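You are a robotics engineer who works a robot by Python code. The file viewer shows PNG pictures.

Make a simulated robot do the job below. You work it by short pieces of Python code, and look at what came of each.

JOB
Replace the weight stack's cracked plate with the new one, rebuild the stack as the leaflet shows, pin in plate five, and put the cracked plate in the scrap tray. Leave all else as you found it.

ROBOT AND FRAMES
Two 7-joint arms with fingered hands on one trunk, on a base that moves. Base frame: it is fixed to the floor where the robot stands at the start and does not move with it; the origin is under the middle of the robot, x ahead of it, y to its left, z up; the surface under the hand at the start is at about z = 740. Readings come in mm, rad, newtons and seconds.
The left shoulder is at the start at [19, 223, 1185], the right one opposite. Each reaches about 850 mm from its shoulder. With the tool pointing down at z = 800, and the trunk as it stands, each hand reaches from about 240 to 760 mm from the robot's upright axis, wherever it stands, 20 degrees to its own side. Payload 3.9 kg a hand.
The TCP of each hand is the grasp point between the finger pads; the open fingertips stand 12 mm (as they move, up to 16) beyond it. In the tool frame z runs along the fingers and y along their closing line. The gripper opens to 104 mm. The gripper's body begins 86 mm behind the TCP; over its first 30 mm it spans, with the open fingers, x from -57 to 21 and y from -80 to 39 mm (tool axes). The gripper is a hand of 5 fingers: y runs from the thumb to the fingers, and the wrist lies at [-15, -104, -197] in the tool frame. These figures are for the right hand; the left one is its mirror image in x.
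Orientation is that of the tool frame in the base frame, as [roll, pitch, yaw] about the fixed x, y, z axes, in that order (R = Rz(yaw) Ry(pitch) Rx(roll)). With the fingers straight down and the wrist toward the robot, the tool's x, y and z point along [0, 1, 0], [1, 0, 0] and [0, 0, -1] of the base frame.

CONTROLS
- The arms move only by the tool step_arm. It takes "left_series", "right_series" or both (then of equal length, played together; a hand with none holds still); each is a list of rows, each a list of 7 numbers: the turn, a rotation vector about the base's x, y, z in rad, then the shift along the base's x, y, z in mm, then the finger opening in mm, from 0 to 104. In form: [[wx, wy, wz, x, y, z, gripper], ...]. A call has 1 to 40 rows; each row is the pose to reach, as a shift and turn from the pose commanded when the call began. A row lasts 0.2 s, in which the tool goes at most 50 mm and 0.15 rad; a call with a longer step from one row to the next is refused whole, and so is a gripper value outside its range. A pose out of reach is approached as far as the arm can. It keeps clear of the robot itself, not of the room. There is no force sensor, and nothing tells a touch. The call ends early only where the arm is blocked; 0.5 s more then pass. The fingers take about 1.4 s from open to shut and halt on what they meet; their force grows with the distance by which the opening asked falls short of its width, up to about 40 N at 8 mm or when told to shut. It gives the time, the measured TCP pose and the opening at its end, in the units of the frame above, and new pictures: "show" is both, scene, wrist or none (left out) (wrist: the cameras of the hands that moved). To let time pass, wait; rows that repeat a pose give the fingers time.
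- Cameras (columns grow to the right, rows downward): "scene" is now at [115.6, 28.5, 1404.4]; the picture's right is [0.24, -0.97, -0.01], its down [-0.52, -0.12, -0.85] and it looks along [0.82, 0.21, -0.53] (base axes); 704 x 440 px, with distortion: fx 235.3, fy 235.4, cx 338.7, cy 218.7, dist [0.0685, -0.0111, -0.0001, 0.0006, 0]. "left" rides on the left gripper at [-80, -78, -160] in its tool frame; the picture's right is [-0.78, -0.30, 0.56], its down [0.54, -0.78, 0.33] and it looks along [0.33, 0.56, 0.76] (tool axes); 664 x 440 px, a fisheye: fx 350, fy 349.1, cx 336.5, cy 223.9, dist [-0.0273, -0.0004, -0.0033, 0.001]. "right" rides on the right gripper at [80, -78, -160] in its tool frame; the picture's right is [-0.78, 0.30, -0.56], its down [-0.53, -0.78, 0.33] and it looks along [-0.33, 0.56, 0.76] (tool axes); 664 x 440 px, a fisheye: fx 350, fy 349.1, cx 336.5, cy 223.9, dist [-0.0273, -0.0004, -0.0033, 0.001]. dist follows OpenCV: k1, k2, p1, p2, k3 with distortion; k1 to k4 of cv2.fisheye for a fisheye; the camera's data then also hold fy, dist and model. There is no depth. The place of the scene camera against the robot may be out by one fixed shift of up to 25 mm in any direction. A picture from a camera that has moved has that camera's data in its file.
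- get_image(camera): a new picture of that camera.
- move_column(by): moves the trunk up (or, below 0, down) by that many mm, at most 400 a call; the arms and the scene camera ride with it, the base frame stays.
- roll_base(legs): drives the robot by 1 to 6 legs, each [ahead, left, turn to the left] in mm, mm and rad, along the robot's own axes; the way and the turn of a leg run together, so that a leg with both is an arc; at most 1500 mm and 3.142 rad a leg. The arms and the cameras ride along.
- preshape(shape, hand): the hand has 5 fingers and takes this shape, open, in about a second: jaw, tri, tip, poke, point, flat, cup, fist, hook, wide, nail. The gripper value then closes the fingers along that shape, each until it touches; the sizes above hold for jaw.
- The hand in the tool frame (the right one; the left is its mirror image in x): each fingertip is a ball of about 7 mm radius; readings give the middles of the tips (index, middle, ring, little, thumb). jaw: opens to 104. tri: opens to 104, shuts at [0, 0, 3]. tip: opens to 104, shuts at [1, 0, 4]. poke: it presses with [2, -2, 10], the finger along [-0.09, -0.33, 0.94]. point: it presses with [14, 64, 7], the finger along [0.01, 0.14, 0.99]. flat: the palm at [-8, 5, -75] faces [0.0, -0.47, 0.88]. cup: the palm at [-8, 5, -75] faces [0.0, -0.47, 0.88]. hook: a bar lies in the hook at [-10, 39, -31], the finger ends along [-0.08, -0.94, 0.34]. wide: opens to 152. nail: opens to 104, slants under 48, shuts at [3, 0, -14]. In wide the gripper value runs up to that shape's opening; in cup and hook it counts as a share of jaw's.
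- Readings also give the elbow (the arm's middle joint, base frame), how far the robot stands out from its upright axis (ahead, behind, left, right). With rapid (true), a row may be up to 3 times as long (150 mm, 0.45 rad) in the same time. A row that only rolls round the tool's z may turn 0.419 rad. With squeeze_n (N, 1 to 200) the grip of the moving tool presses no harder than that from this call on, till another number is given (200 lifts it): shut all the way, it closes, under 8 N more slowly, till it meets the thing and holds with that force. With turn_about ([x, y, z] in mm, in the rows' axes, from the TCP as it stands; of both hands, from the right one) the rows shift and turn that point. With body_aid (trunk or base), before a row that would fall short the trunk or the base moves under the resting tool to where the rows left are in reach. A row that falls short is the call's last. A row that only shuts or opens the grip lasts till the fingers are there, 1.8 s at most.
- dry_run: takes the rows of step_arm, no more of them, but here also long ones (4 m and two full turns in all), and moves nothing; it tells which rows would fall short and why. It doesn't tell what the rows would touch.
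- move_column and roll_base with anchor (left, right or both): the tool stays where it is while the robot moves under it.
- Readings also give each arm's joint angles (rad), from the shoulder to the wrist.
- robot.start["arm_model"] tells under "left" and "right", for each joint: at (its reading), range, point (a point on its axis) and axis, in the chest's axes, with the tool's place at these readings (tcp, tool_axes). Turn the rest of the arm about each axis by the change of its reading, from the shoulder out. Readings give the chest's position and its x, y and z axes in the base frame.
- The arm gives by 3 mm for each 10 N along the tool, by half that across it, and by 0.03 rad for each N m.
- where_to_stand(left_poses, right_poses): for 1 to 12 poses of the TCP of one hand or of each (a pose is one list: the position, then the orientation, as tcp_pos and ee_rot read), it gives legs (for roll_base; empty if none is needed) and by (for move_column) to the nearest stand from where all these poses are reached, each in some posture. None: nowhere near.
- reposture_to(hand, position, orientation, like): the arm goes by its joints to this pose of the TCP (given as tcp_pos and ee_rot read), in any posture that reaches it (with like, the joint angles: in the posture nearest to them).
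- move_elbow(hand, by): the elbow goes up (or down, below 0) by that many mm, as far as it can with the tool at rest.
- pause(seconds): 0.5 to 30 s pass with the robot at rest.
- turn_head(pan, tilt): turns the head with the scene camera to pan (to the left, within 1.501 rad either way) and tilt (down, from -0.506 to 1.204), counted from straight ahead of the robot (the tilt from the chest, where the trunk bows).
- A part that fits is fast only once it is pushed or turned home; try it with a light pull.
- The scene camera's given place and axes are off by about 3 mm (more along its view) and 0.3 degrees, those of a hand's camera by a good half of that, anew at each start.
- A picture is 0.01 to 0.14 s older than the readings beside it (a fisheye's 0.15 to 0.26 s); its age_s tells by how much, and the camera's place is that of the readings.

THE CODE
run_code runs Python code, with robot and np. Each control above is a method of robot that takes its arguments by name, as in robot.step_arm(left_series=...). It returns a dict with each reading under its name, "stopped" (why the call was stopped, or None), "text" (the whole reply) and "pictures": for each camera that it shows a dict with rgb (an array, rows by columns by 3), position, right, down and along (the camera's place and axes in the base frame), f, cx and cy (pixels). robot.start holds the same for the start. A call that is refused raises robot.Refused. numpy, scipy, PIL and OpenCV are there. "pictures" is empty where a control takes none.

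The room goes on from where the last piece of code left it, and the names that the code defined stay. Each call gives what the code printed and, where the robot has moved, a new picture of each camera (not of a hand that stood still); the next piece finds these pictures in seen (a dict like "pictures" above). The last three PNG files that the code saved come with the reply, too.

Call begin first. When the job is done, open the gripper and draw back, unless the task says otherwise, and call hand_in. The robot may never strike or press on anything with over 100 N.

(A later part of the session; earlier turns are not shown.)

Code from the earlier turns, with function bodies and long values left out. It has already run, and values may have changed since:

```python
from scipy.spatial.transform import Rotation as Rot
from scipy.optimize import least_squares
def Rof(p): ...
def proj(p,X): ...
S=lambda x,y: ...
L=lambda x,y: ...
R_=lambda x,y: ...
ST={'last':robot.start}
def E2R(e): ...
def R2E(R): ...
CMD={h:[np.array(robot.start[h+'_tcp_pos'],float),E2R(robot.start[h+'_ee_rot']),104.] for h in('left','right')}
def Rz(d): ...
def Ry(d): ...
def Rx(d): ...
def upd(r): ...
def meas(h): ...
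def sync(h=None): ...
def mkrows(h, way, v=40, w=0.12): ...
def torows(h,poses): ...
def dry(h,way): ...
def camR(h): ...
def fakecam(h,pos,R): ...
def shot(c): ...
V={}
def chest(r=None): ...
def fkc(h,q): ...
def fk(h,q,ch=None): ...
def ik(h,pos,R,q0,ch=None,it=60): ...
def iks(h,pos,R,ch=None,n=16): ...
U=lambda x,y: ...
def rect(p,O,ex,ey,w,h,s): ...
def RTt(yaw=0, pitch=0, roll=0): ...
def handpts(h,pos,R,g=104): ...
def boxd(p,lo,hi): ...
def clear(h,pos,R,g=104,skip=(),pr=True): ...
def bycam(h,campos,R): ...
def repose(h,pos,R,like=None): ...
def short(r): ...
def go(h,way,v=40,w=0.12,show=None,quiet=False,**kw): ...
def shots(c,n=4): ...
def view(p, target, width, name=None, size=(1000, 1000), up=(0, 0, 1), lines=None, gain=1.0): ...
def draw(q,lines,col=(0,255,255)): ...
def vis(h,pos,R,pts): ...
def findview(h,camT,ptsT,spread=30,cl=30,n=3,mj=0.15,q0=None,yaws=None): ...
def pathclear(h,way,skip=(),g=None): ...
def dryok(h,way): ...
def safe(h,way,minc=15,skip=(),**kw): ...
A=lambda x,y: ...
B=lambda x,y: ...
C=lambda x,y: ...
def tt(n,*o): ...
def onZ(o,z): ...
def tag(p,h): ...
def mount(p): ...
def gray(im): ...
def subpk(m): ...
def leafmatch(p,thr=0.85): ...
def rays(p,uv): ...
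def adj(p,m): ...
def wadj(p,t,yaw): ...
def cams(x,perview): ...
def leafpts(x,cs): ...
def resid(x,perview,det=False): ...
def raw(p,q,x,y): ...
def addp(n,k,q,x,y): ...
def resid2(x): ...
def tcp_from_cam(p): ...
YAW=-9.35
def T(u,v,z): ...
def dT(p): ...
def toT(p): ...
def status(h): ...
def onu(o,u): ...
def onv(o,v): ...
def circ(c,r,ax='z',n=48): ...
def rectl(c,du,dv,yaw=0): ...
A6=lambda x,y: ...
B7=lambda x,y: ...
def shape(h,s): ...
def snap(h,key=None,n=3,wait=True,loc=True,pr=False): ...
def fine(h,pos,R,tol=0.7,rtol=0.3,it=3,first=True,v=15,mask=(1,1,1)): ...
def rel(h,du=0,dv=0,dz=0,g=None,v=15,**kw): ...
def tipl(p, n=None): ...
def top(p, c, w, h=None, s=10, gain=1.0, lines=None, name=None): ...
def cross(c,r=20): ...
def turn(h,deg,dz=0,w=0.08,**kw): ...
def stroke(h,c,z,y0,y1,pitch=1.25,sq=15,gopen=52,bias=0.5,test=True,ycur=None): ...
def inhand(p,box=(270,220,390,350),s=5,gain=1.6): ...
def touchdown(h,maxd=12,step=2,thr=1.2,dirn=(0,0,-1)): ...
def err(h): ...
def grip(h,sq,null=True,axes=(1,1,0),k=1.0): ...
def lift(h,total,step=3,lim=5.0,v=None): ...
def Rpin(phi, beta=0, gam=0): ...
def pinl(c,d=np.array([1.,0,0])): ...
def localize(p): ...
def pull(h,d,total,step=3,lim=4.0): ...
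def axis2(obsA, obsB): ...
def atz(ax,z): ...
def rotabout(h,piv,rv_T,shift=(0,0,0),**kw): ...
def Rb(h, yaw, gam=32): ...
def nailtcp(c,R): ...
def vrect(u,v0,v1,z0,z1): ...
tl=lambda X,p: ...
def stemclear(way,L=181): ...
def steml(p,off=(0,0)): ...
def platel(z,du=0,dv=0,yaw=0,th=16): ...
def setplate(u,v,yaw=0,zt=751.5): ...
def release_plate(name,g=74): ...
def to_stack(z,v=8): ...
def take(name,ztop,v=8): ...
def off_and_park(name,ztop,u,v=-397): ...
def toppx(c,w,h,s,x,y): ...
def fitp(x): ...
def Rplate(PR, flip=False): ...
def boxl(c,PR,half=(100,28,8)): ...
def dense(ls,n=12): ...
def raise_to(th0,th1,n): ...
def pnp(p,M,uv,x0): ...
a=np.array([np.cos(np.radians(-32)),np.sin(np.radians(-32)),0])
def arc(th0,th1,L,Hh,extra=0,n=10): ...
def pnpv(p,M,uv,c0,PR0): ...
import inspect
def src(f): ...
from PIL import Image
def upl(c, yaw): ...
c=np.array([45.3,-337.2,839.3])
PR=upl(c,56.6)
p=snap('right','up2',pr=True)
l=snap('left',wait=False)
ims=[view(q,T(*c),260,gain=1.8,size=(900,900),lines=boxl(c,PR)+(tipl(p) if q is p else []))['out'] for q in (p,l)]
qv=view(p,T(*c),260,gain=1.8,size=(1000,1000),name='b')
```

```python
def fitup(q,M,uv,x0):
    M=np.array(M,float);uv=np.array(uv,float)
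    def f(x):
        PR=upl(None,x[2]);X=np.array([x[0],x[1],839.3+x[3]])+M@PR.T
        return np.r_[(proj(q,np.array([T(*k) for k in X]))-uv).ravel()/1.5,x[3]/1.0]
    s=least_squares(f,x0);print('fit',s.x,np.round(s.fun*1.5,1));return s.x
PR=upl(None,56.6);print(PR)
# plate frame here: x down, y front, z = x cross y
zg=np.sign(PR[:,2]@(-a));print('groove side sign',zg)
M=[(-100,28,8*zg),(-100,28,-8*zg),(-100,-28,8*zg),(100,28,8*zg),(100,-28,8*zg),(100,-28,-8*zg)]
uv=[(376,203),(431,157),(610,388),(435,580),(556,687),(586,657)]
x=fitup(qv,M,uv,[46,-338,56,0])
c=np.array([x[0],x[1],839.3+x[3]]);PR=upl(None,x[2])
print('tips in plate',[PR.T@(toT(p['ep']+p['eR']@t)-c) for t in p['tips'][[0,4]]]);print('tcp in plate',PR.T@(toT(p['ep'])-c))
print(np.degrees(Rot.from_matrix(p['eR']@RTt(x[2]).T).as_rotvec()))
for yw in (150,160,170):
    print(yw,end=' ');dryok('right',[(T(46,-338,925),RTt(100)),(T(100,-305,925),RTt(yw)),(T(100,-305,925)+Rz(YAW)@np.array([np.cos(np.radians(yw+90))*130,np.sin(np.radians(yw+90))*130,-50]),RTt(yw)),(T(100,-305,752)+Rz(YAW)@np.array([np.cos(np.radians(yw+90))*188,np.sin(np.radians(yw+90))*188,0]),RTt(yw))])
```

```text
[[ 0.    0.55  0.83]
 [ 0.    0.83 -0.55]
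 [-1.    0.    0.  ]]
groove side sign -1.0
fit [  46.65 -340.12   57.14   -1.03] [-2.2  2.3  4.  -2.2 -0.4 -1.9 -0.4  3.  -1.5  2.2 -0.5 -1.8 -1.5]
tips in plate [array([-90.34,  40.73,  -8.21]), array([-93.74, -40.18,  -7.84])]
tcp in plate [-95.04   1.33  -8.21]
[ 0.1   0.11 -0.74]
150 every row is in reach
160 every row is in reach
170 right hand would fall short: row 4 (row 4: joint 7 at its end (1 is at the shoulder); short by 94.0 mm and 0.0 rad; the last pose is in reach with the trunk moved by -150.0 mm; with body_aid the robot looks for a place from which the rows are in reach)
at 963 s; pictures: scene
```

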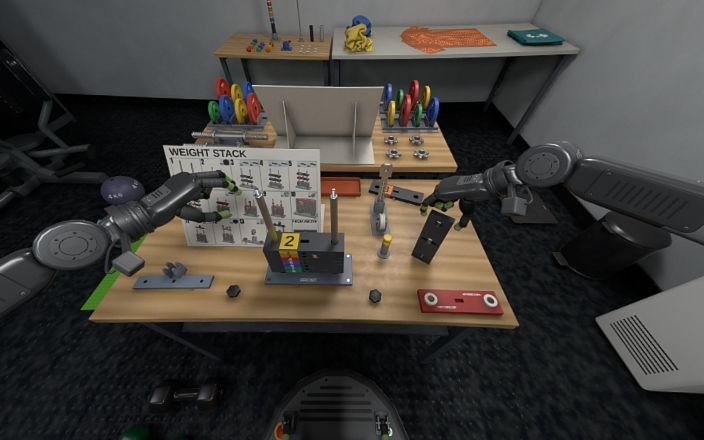

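```python
a=PR[:,2].copy();print(a)
d=a*6.5-PR[:,1]*0.3
rel('right',d[0],d[1],0,v=4,quiet=True);rel('right',dz=-12,v=5)
p=snap('right','up3',pr=True);l=snap('left',wait=False);print(p['tips'])
print('tips in plate',[PR.T@(toT(p['ep']+p['eR']@t)-c) for t in p['tips'][[0,4]]])
ims=[view(q,T(*c)+[0,0,60],160,gain=1.8,size=(900,900),lines=boxl(c,PR)+(tipl(p)))['out'] for q in (p,l)]
Image.fromarray(np.hstack(ims)).save('a.png')
```

```text
[ 0.84 -0.54  0.  ]
right t 964.9 T [  45.47 -338.26  919.4 ] err [ 0.88  0.6  -0.75] rot [0.13 0.24 0.12] g 64.6 q [ 1.43  1.13 -1.61  1.73  1.77 -0.81 -0.51]
 snap right feat 0 cam [  44.82 -340.13  921.59] read [  45.28 -338.39  919.4 ] cmd [  44.58 -338.86  920.15]
[[  0.5  39.4   4.7]
 [ -9.4  -4.7 -46.1]
 [-24.9  -7.  -56.3]
 [-36.4  -8.2 -62.3]
 [ -0.9 -41.5   1.3]]
tips in plate [array([-77.77,  39.09,  -1.77]), array([-81.12, -41.82,  -1.38])]
at 965 s; pictures: scene, right, a.png
```

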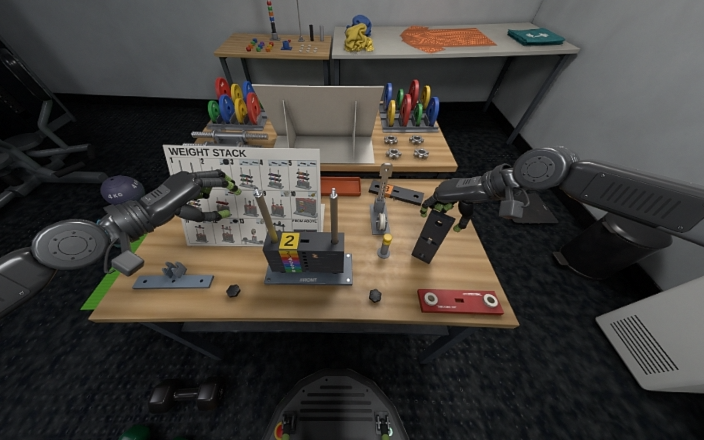

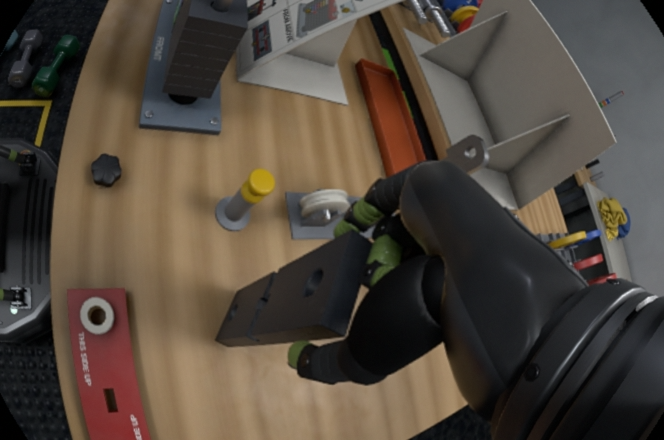

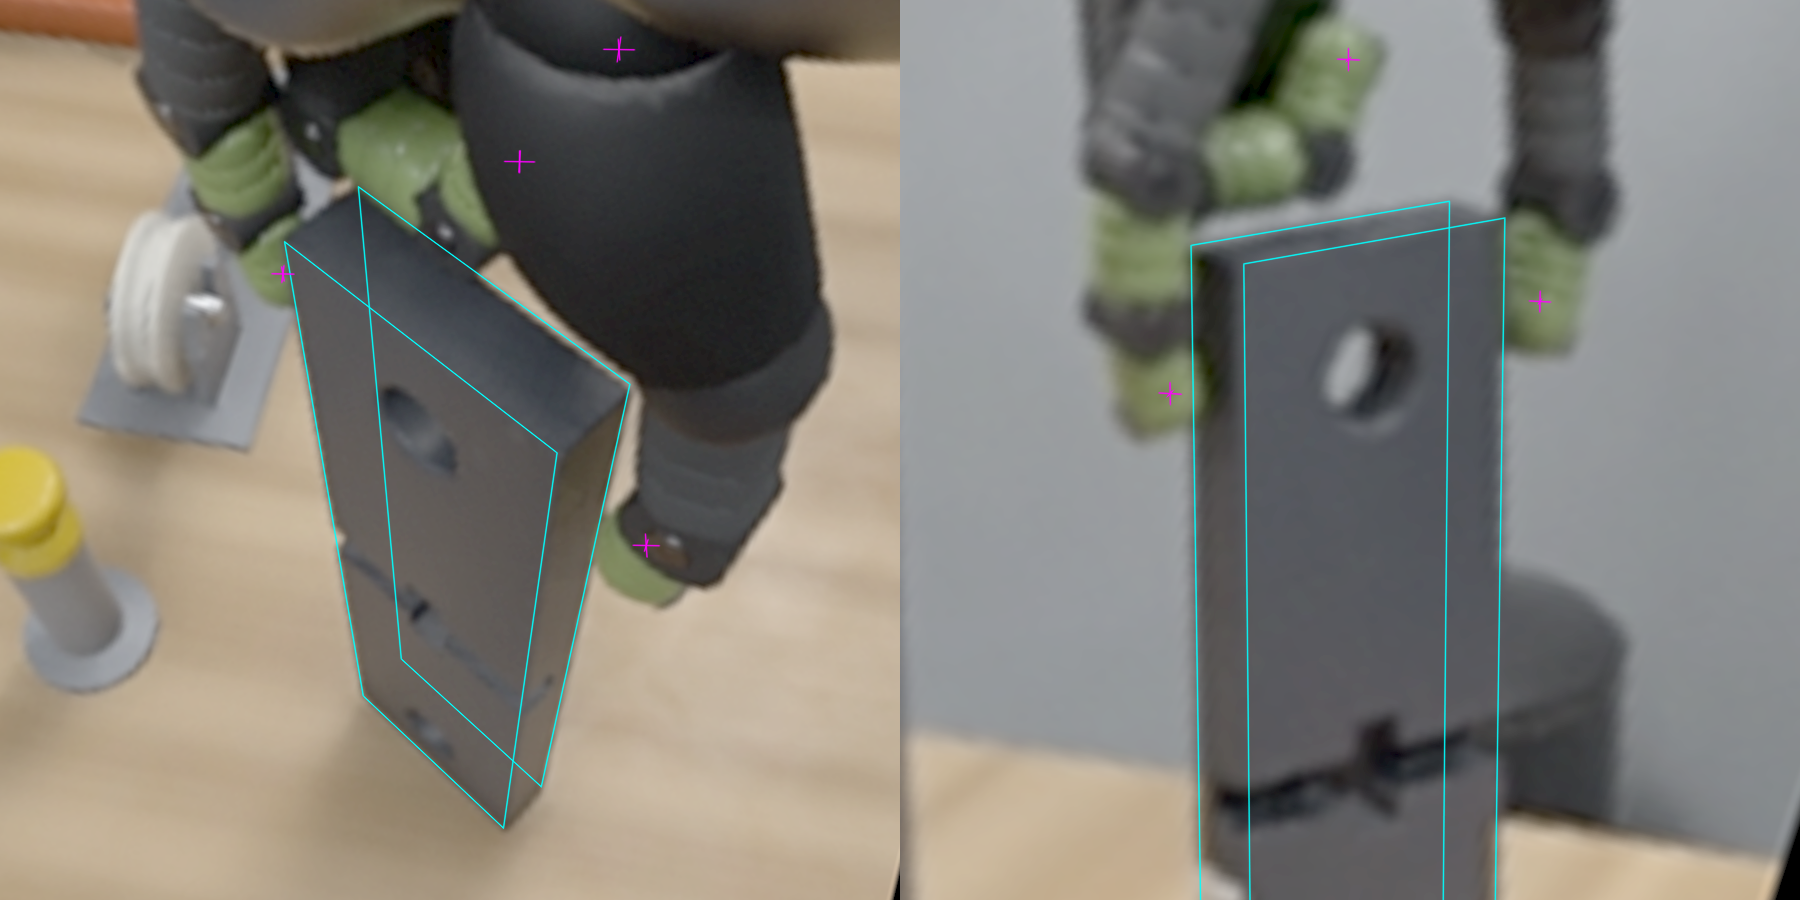

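```python
grip('right',6,null=False)
e0=ST['e0right']
go('right',[(None,None,0)],squeeze_n=26,quiet=True);upd(robot.pause(seconds=0.7));status('right')
d=-a*2.0;rel('right',d[0],d[1],0,v=4,quiet=True)
p=snap('right','up4',pr=True);print(p['tips'])
ST['e0right']=e0
lift('right',9,3,lim=9)
p=snap('right','up5',pr=True);l=snap('left',wait=False);print(p['tips'])
dz=p['ep'][2]-V['up4']['ep'][2];print(dz)
ims=[view(q,T(*c),250,gain=1.8,size=(900,900),lines=boxl(c+[0,0,dz],PR)+(tipl(p)))['out'] for q in (p,l)]
Image.fromarray(np.hstack(ims)).save('a.png')
```

```text
grip 53.4 defl [0.08 0.11 0.1 ] [-0.03 -0.05  0.06] [[0.1, 32.1, 3.8], [-9.0, -4.9, -56.9], [-24.8, -4.9, -63.8], [-36.0, -6.5, -69.3], [-0.1, -35.1, 2.8]]
right t 969.2 T [  45.25 -338.8   919.4 ] err [ 0.67  0.06 -0.75] rot [0.1  0.2  0.17] g 46.4 q [ 1.43  1.13 -1.61  1.73  1.77 -0.81 -0.5 ]
 snap right feat 0 cam [  41.07 -338.11  920.67] read [  42.82 -337.58  920.6 ] cmd [  42.9  -337.78  920.15]
[[  2.1  32.5   5. ]
 [ -9.   -3.3 -58.2]
 [-25.3  -4.4 -65.5]
 [-37.2  -5.4 -71.1]
 [ -0.6 -33.4   2.8]]
[[0.1, -2.1, -2.0], [-1.0, -2.2, -4.1], [-0.8, -0.7, -3.8]]
 snap right feat 0 cam [  42.32 -339.    924.62] read [  42.82 -338.19  924.6 ] cmd [  42.9  -337.78  929.15]
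[[  2.1  32.5   5. ]
 [ -9.   -3.3 -58.2]
 [-25.3  -4.4 -65.5]
 [-37.2  -5.4 -71.1]
 [ -0.6 -33.4   2.8]]
3.9700202174636843
at 973 s; pictures: scene, right, a.png
```

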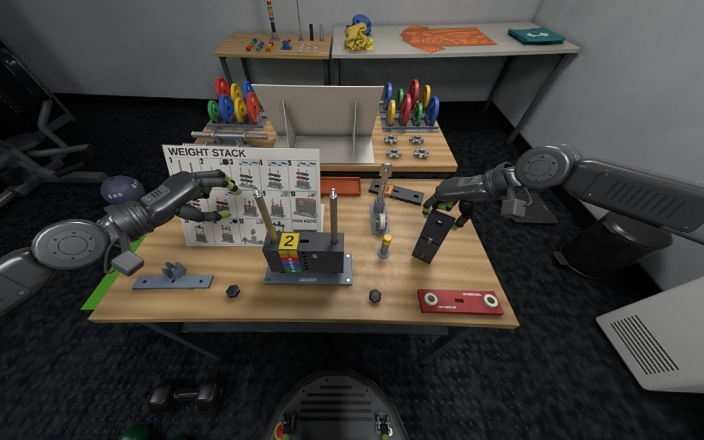

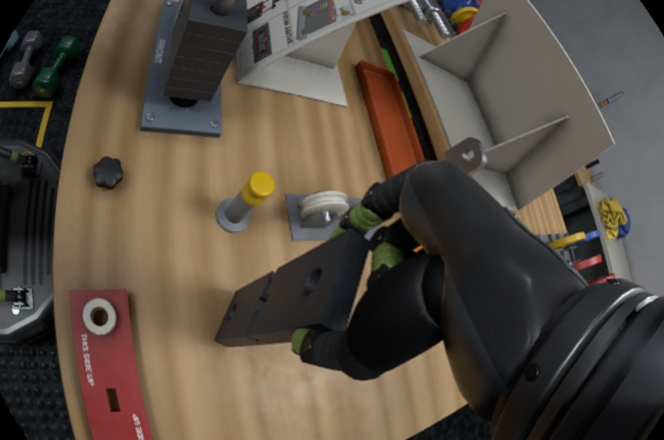

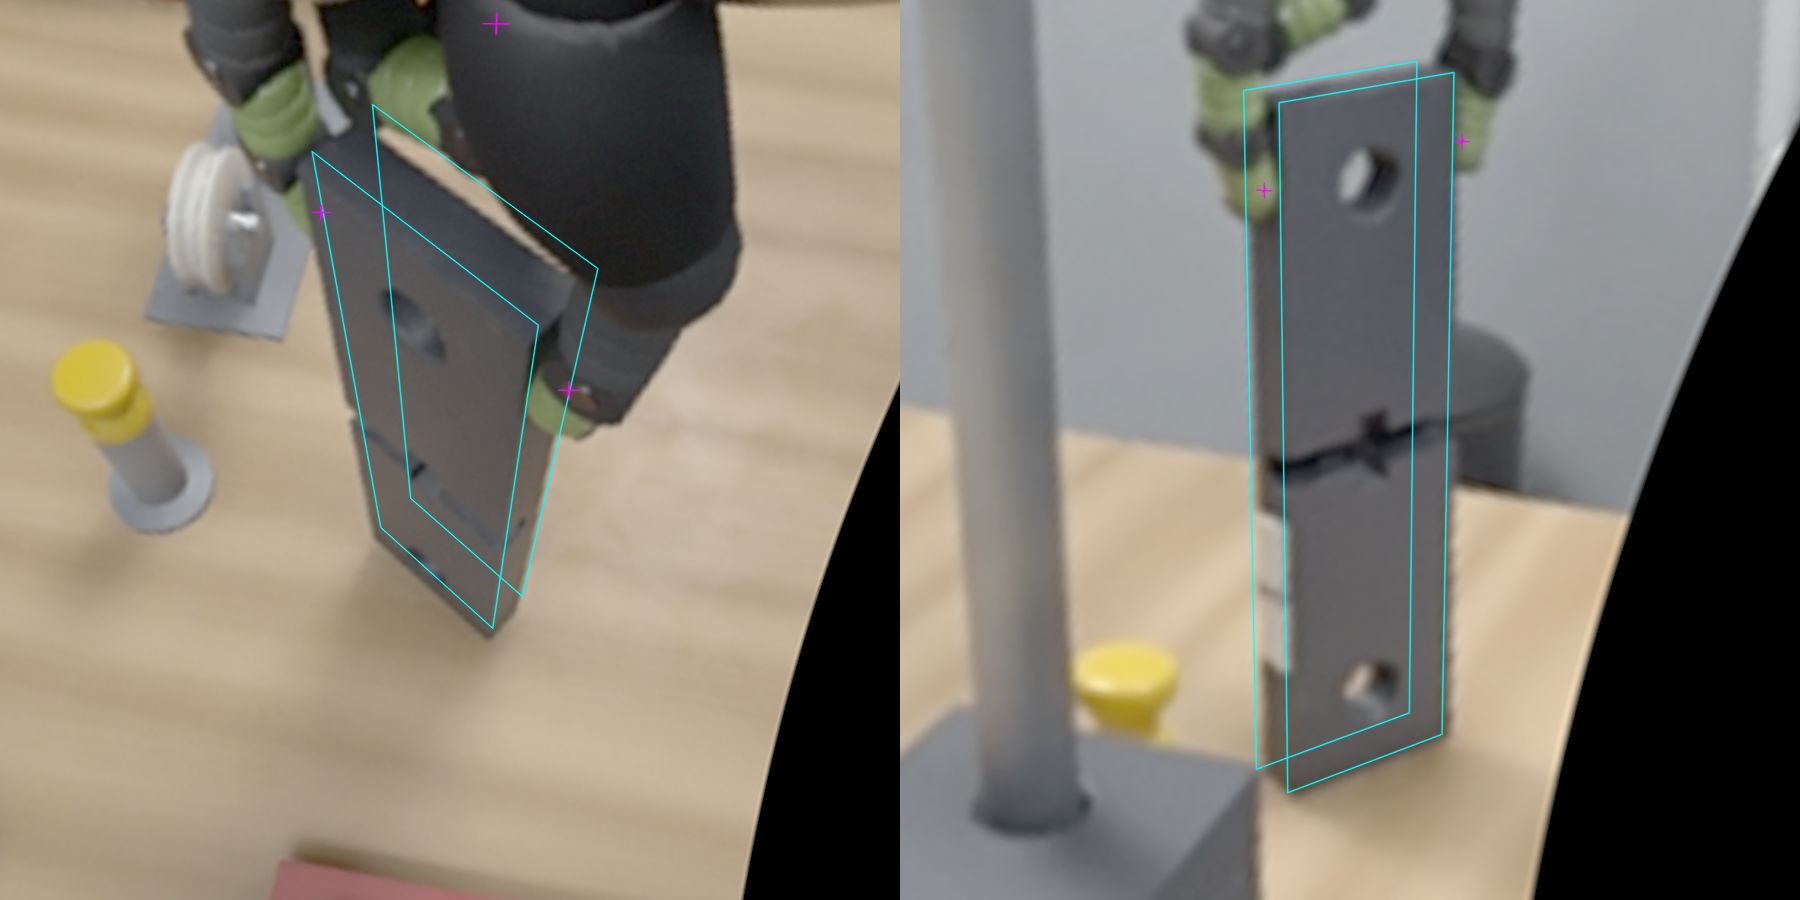

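```python
z=toT(CMD['right'][0])[2]+3
safe('right',[(T(43,-337.8,z),None),(T(70,-322,z),RTt(100))],v=6,w=0.07)
p=snap('right',n=1);print(p['tips'][[0,4]].tolist())
safe('right',[(T(105,-300,z),RTt(155))],v=6,w=0.07)
p=snap('right','up6',pr=True);l=snap('left',wait=False);print(p['tips'][[0,4]].tolist())
c=toT(p['ep'])+[0,0,-83];PR=upl(None,155)
ims=[view(q,T(*c),250,gain=1.8,size=(900,900),lines=boxl(c,PR)+(tipl(p)))['out'] for q in (p,l)]
Image.fromarray(np.hstack(ims)).save('a.png')
```

```text
min clear 115 at [  70.   -322.    932.15]
clear {}
every row is in reach
right t 976.2 T [  69.83 -321.89  931.5 ] err [-0.17  0.11 -0.65] rot [0.23 0.22 0.19] g 45.6 q [ 1.4   0.84 -1.47  1.27  2.1  -1.35 -1.41]
[[2.1, 32.5, 5.0], [0.9, -33.0, 3.1]]
min clear 97 at [ 105.   -300.    932.15]
clear {}
every row is in reach
right t 980.5 T [ 105.88 -299.53  931.3 ] err [ 0.88  0.47 -0.85] rot [-0.27  0.23 -0.15] g 45.6 q [ 1.48  0.29 -1.54  0.49  1.93 -1.98 -2.42]
 snap right feat 0 cam [ 107.12 -299.75  933.89] read [ 105.97 -299.52  931.2 ] cmd [ 105.   -300.    932.15]
[[2.1, 32.5, 5.0], [0.9, -33.0, 3.1]]
at 981 s; pictures: scene, right, a.png
```

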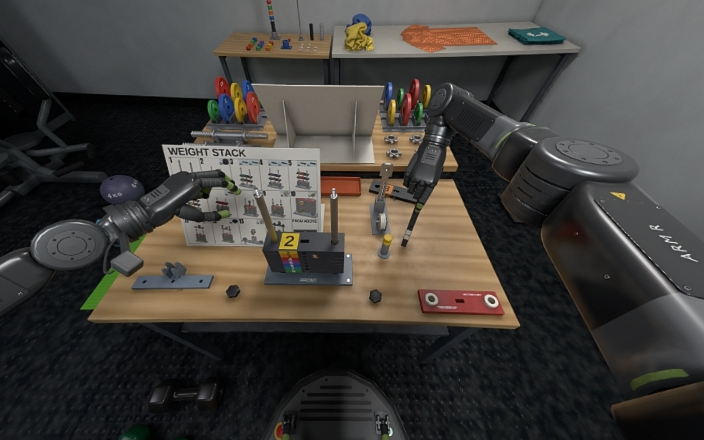

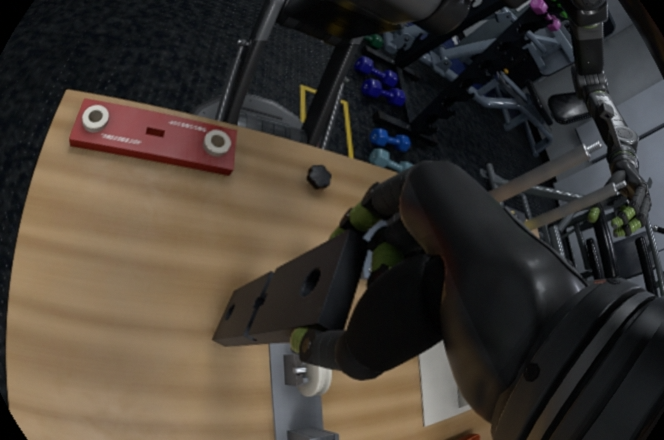

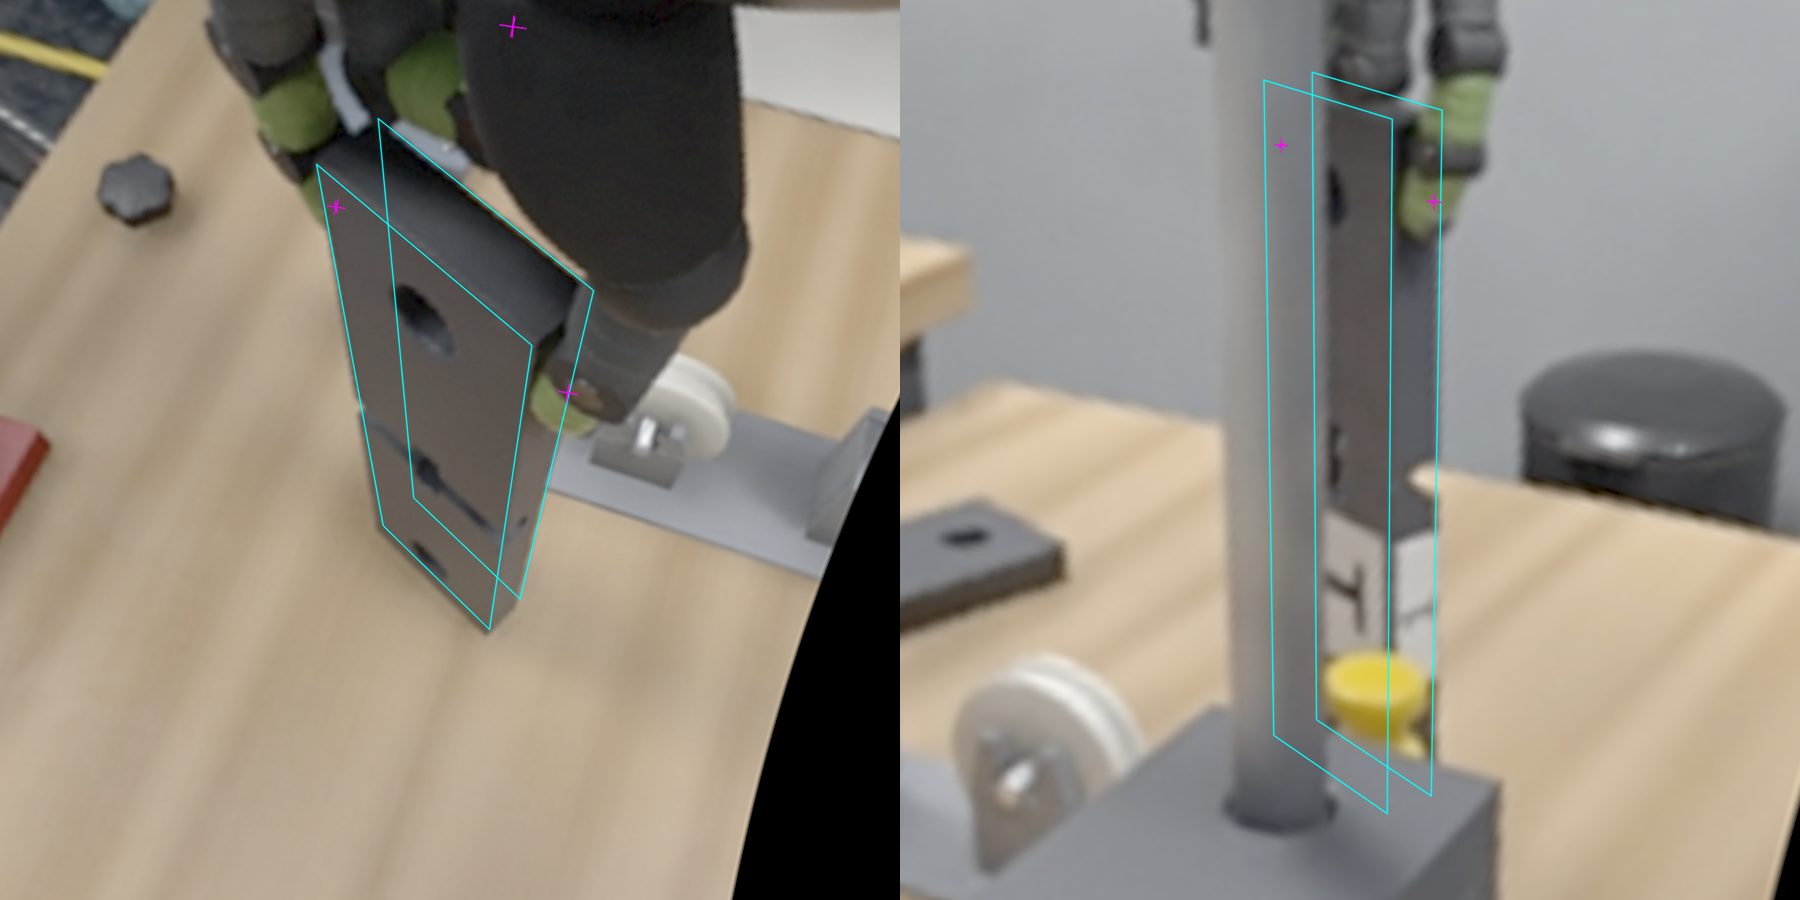

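```python
a=np.array([np.cos(np.radians(245)),np.sin(np.radians(245)),0])
touchdown('right',20,thr=1.4)
upd(robot.pause(seconds=1));status('right')
p=snap('right','up7',pr=True)
B0=toT(p['ep']).copy()
def laybox(th,tipL=179):
    # plate with its groove-side bottom edge stuck
    t=np.radians(th);ax=a*np.cos(t)+np.array([0,0,np.sin(t)]);n=-a*np.sin(t)+np.array([0,0,np.cos(t)])
    piv=np.array([B0[0],B0[1],739.3])+a*9.5
    return piv+100*ax+8*n,np.c_[ax,np.cross(n,ax),n]
def look(th):
    p=ST['snapright'];l=snap('left',wait=False);c,PR=laybox(th)
    print('tips in plate',[PR.T@(toT(p['ep']+p['eR']@t)-c) for t in p['tips'][[0,4]]])
    s=shot('scene')
    ims=[view(q,T(*c),280,gain=1.8,size=(650,800),lines=boxl(c,PR)+(tipl(p)))['out'] for q in (p,l,s)]
    Image.fromarray(np.hstack(ims)).save('a.png')
```

```text
contact [np.float64(1.2), np.float64(2.1), np.float64(3.2), np.float64(2.1), np.float64(0.0), np.float64(1.2), np.float64(0.6), np.float64(0.1)] [ 105.92 -299.83  920.7 ]
right t 986.7 T [ 105.92 -299.83  920.7 ] err [0.92 0.17 4.55] rot [-0.3   0.18 -0.15] g 45.5 q [ 1.46  0.27 -1.54  0.45  1.92 -1.97 -2.45]
 snap right feat 0 cam [ 105.06 -301.33  923.42] read [ 105.91 -299.73  920.7 ] cmd [ 105.   -300.    916.15]
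at 987 s; pictures: scene, right
```

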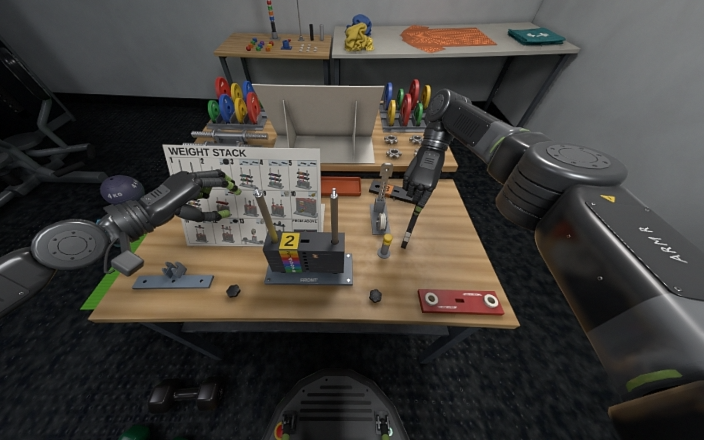

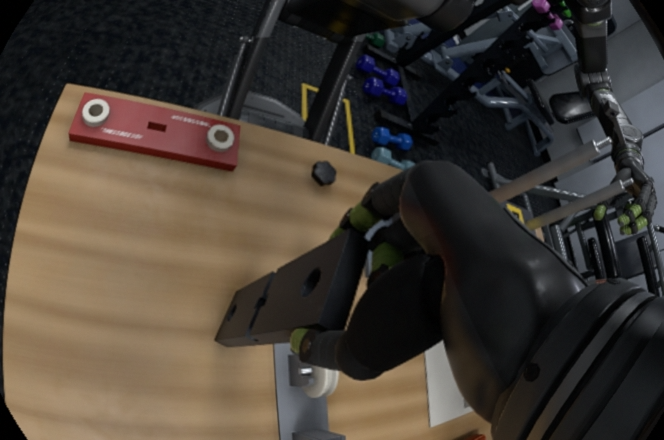

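```python
rel('right',dz=3.5,v=3);upd(robot.pause(seconds=1));status('right')
p=arc(90,65,179,9,n=8);look(65)
```

```text
right t 987.8 T [ 105.02 -301.09  922.4 ] err [ 0.02 -1.09  2.75] rot [-0.22  0.33 -0.15] g 45.7 q [ 1.46  0.27 -1.54  0.45  1.91 -1.97 -2.45]
right t 988.8 T [ 105.1  -300.98  922.4 ] err [ 0.1  -0.98  2.75] rot [-0.22  0.33 -0.15] g 45.7 q [ 1.46  0.27 -1.54  0.45  1.91 -1.97 -2.45]
right t 990.8 T [  71.84 -369.19  908.3 ] err [-0.83  0.14  1.62] rot [-0.09  0.08 -0.15] g 45.6 q [ 1.44  0.54 -1.58  0.78  1.96 -1.92 -2.41]
[[0.7, 32.6, 4.4], [0.7, -33.9, 3.2]]
tips in plate [array([ 77.95, -33.04,   0.66]), array([78.99, 33.46,  0.99])]
at 991 s; pictures: scene, right, a.png
```

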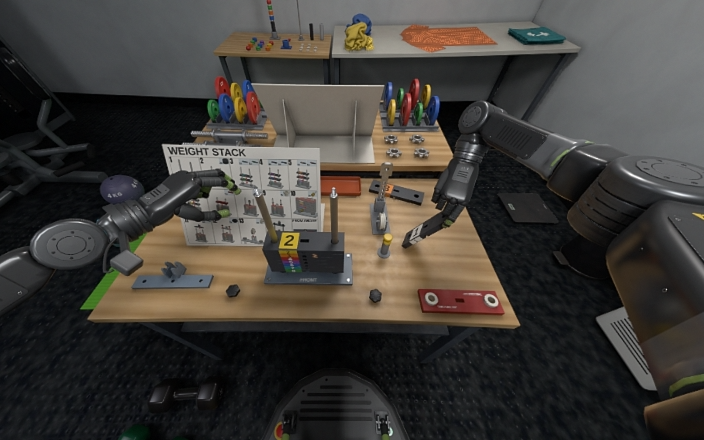

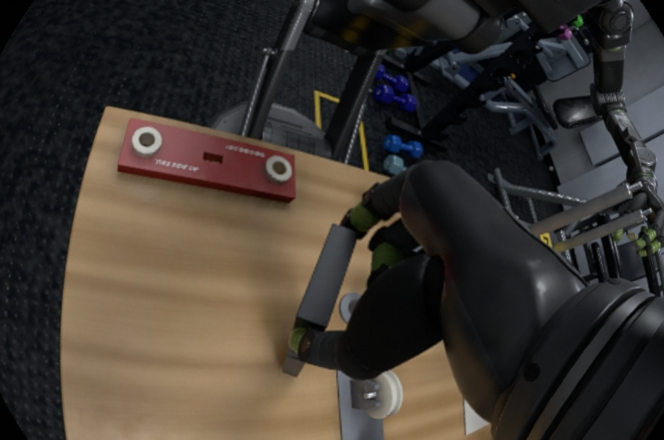

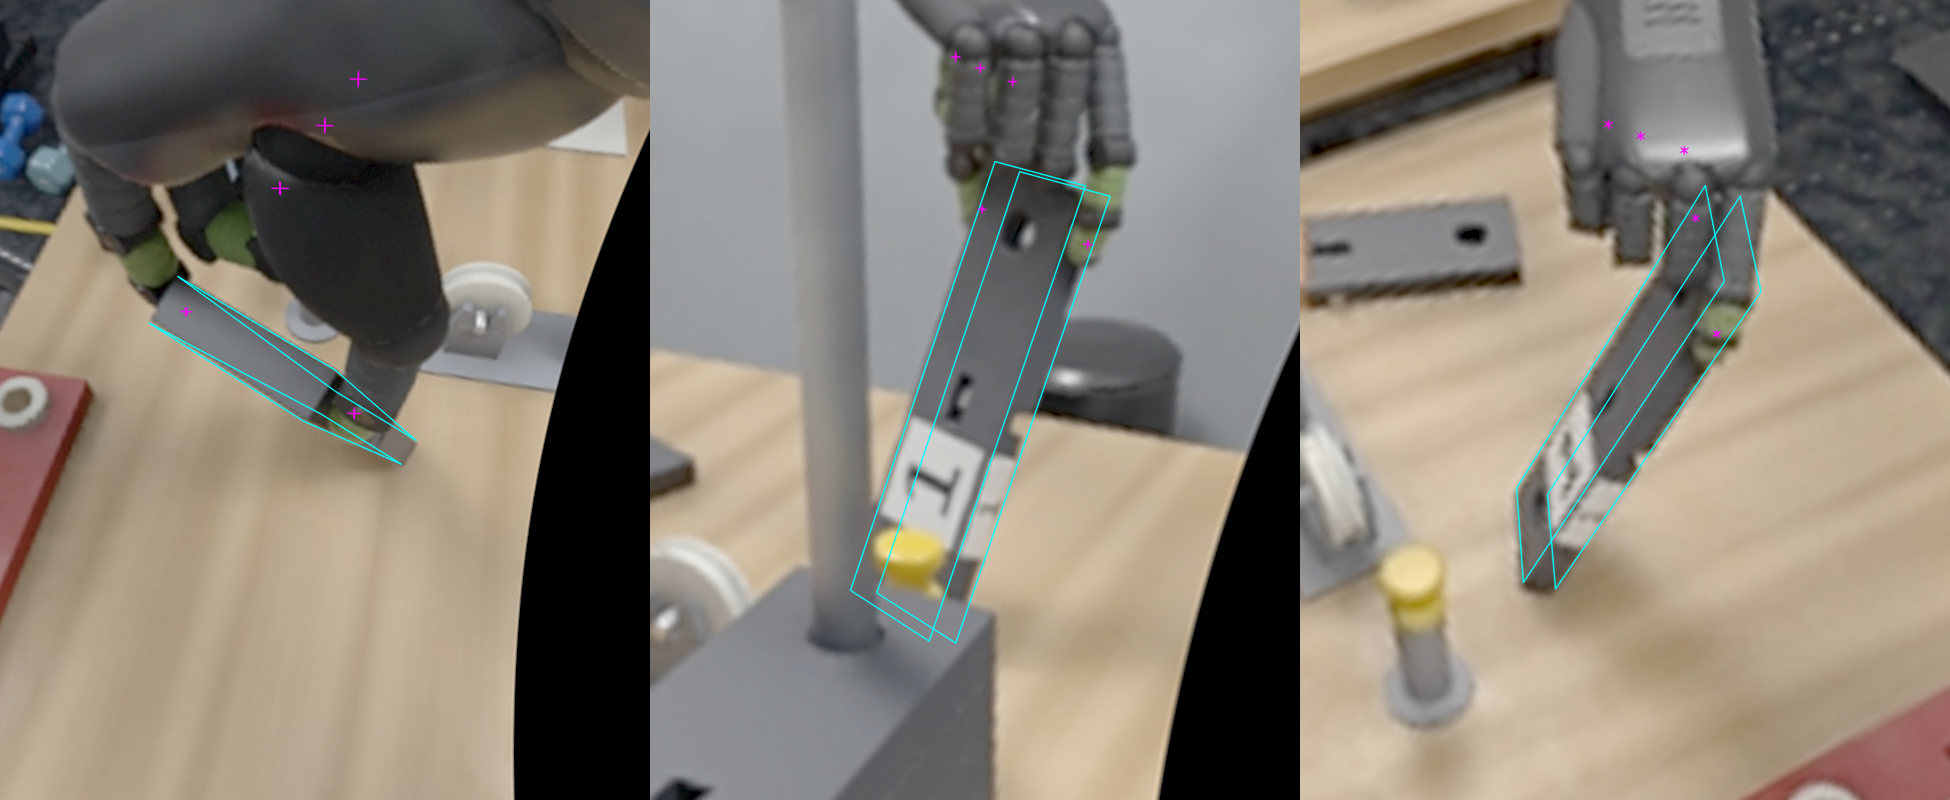

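```python
p=arc(65,35,179,9,n=8);look(35)
```

```text
right t 993.9 T [  42.92 -437.29  852.1 ] err [ 1.51 -0.92  1.41] rot [-0.04  0.18 -0.15] g 45.7 q [ 1.35  0.67 -1.62  0.79  1.92 -1.85 -2.56]
[[1.1, 33.4, 4.2], [0.5, -33.0, 3.1]]
tips in plate [array([ 79.12, -31.72,   0.15]), array([79.25, 34.69,  1.11])]
at 994 s; pictures: scene, right, a.png
```

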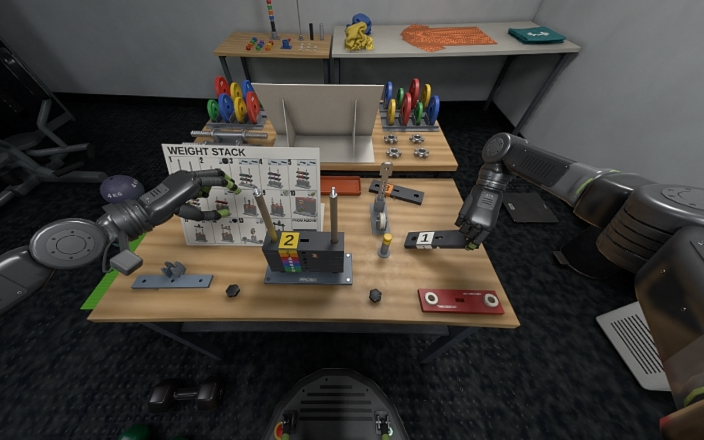

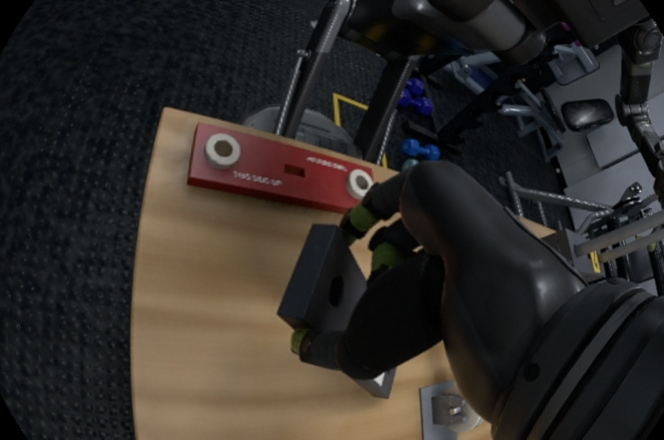

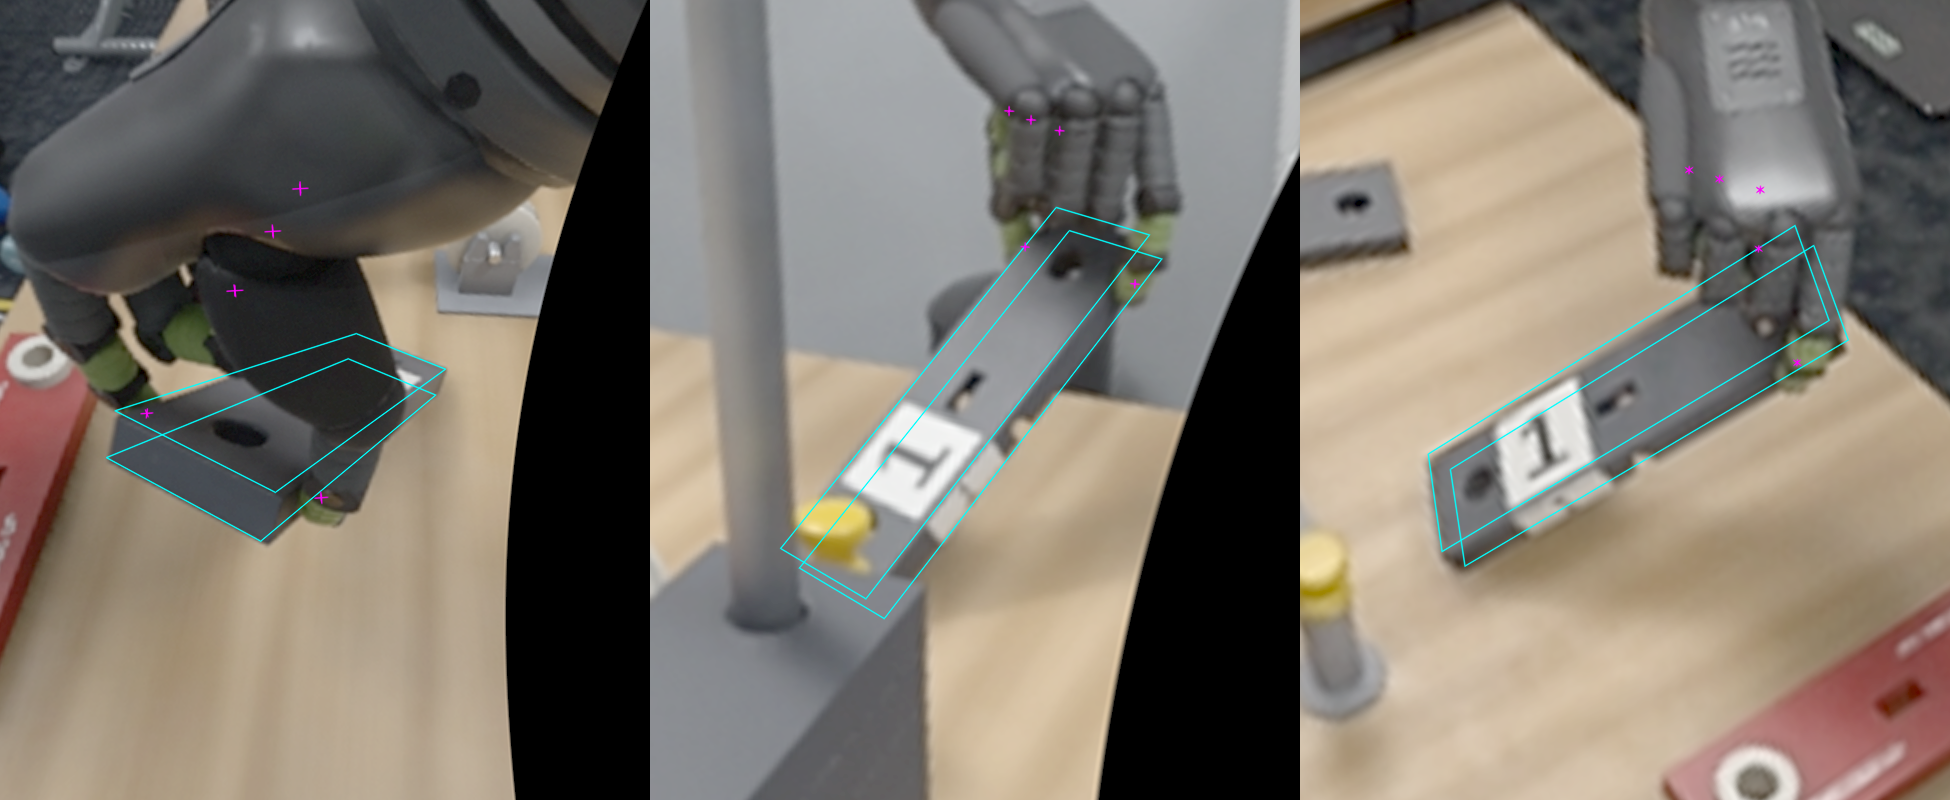

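```python
print(dryok('right',[(T(30,-466,752),None)]))
p=arc(35,3,179,9,n=9);look(3)
touchdown('right',16,thr=1.4)
p=snap('right',pr=True);print(p['tips'][[0,4]]);look(0)
```

```text
every row is in reach
True
right t 997.1 T [  26.04 -471.39  759.  ] err [ 0.19 -1.65 -0.  ] rot [-0.04  0.18 -0.27] g 45.4 q [ 1.19  0.56 -1.63  0.48  1.87 -1.75 -2.81]
[[-0.1, 33.1, 3.8], [0.5, -33.0, 3.1]]
tips in plate [array([ 78.69, -31.97,  -0.22]), array([79.49, 34.13,  0.24])]
contact [np.float64(1.1), np.float64(4.1), np.float64(-0.4), np.float64(0.1)] [  26.12 -470.06  753.9 ]
 snap right feat 0 cam [  27.28 -470.33  755.35] read [  26.12 -470.06  753.8 ] cmd [  25.85 -469.74  751.  ]
[[  1.2  33.2   4. ]
 [  0.5 -33.    3.1]]
tips in plate [array([ 78.5 , -32.79,   3.54]), array([77.95, 33.42,  4.22])]
at 1001 s; pictures: scene, right, a.png
```

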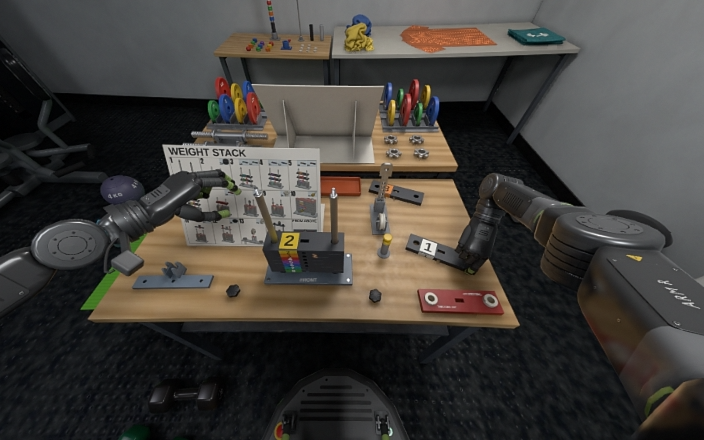

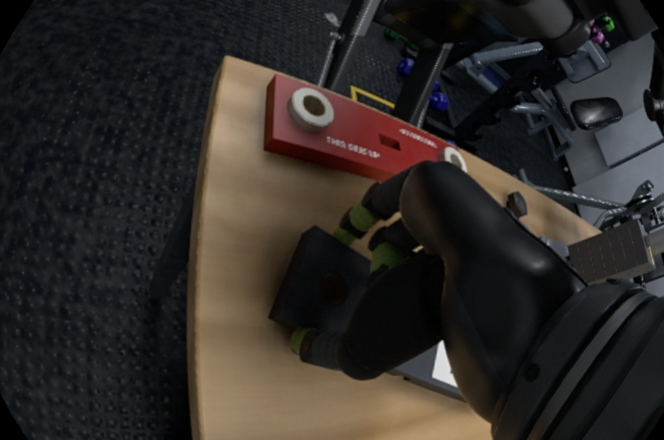

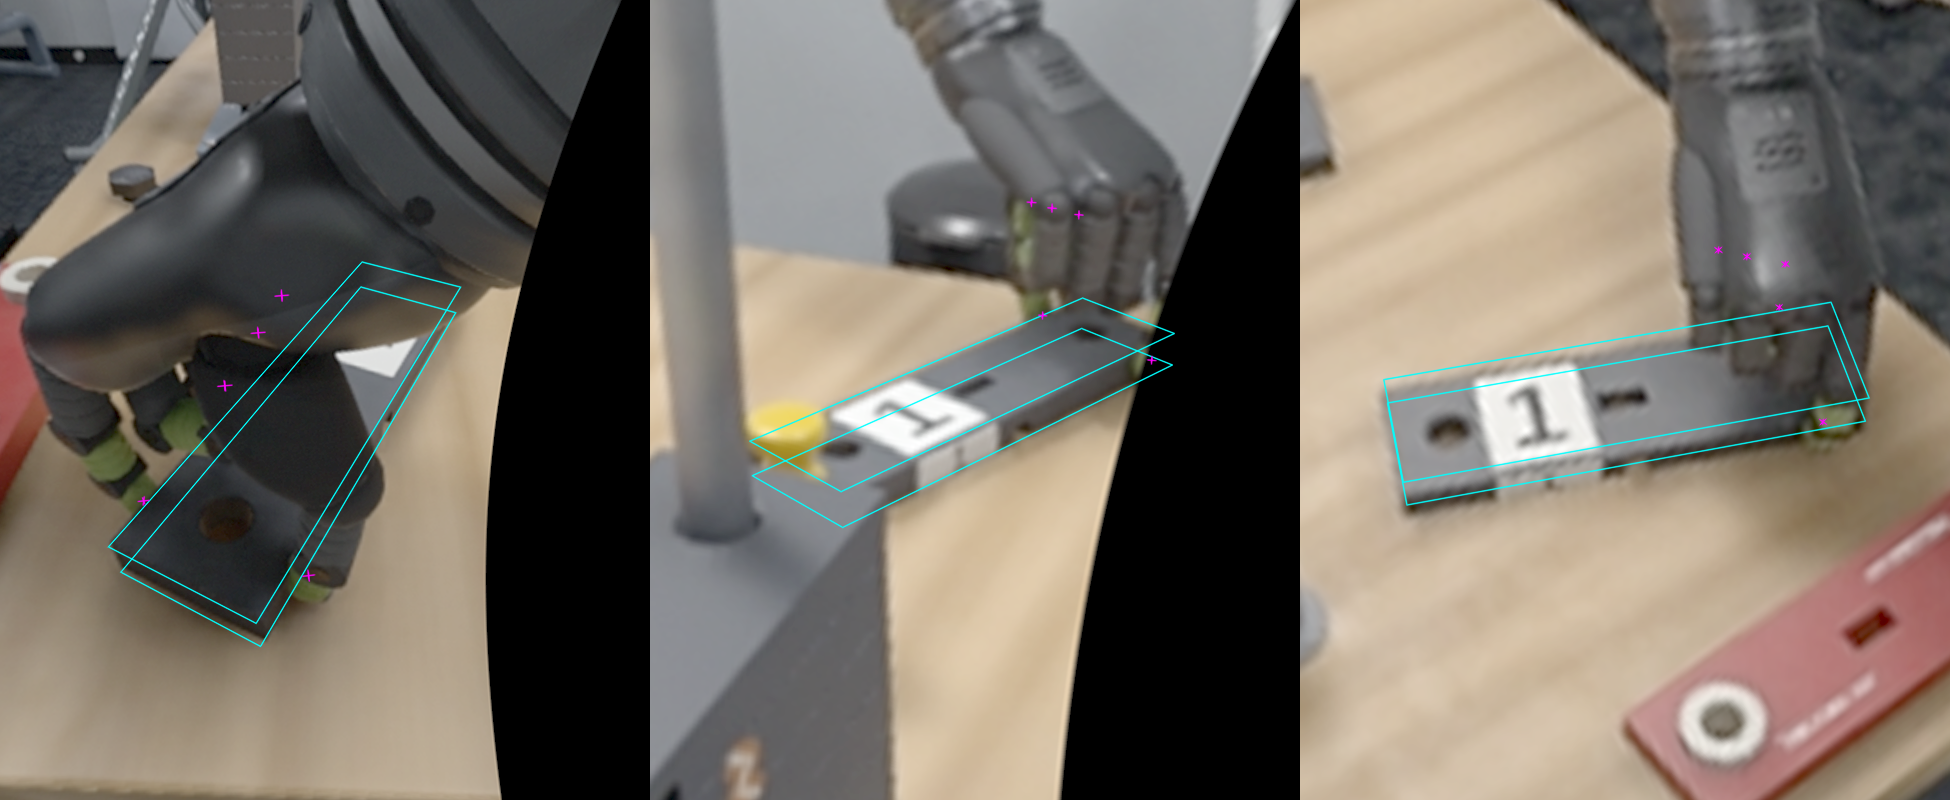

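```python
rel('right',dz=2,v=3,quiet=True)
go('right',[(None,None,0)],squeeze_n=8,quiet=True);upd(robot.pause(seconds=0.7))
go('right',[(None,None,0)],squeeze_n=2,quiet=True);upd(robot.pause(seconds=0.7))
go('right',[(None,None,72)],quiet=True);rel('right',dz=50,v=12,quiet=True)
safe('right',[(T(50,-420,900),RTt(140)),(T(60,-398,900),RTt(60)),(T(60,-398,880),RTt(-25))],v=30,w=0.12)
shape('right','tri')
p=snap('right','p1flat',pr=True)
q=top(p,T(60,-398,755.3),260,260,s=4,gain=1.6,name='a')
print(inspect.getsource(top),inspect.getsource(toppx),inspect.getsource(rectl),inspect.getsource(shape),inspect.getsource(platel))
```

```text
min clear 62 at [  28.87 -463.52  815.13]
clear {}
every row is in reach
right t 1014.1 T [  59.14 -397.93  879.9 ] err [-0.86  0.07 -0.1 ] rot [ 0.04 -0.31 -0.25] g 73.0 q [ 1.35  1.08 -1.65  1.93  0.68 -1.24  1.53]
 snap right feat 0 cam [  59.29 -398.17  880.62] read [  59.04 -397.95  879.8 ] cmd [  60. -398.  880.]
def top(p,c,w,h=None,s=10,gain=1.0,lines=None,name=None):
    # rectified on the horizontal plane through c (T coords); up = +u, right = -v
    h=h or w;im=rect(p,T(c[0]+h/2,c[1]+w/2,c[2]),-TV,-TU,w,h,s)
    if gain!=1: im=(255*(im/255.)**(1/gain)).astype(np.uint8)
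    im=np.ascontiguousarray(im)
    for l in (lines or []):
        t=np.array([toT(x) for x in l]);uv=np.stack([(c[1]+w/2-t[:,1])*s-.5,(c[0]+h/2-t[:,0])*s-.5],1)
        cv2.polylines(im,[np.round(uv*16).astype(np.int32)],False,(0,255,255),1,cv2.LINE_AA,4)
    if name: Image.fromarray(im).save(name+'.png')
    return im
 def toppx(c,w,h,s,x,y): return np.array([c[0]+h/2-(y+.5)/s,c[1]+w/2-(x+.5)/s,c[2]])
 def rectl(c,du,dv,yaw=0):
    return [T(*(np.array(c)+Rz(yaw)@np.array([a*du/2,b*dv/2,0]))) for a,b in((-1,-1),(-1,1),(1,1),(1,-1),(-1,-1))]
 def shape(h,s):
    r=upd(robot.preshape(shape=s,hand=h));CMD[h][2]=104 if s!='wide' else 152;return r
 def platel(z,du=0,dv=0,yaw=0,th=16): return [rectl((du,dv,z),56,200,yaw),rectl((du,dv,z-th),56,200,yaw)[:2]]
at 1016 s; pictures: scene, right, a.png
```

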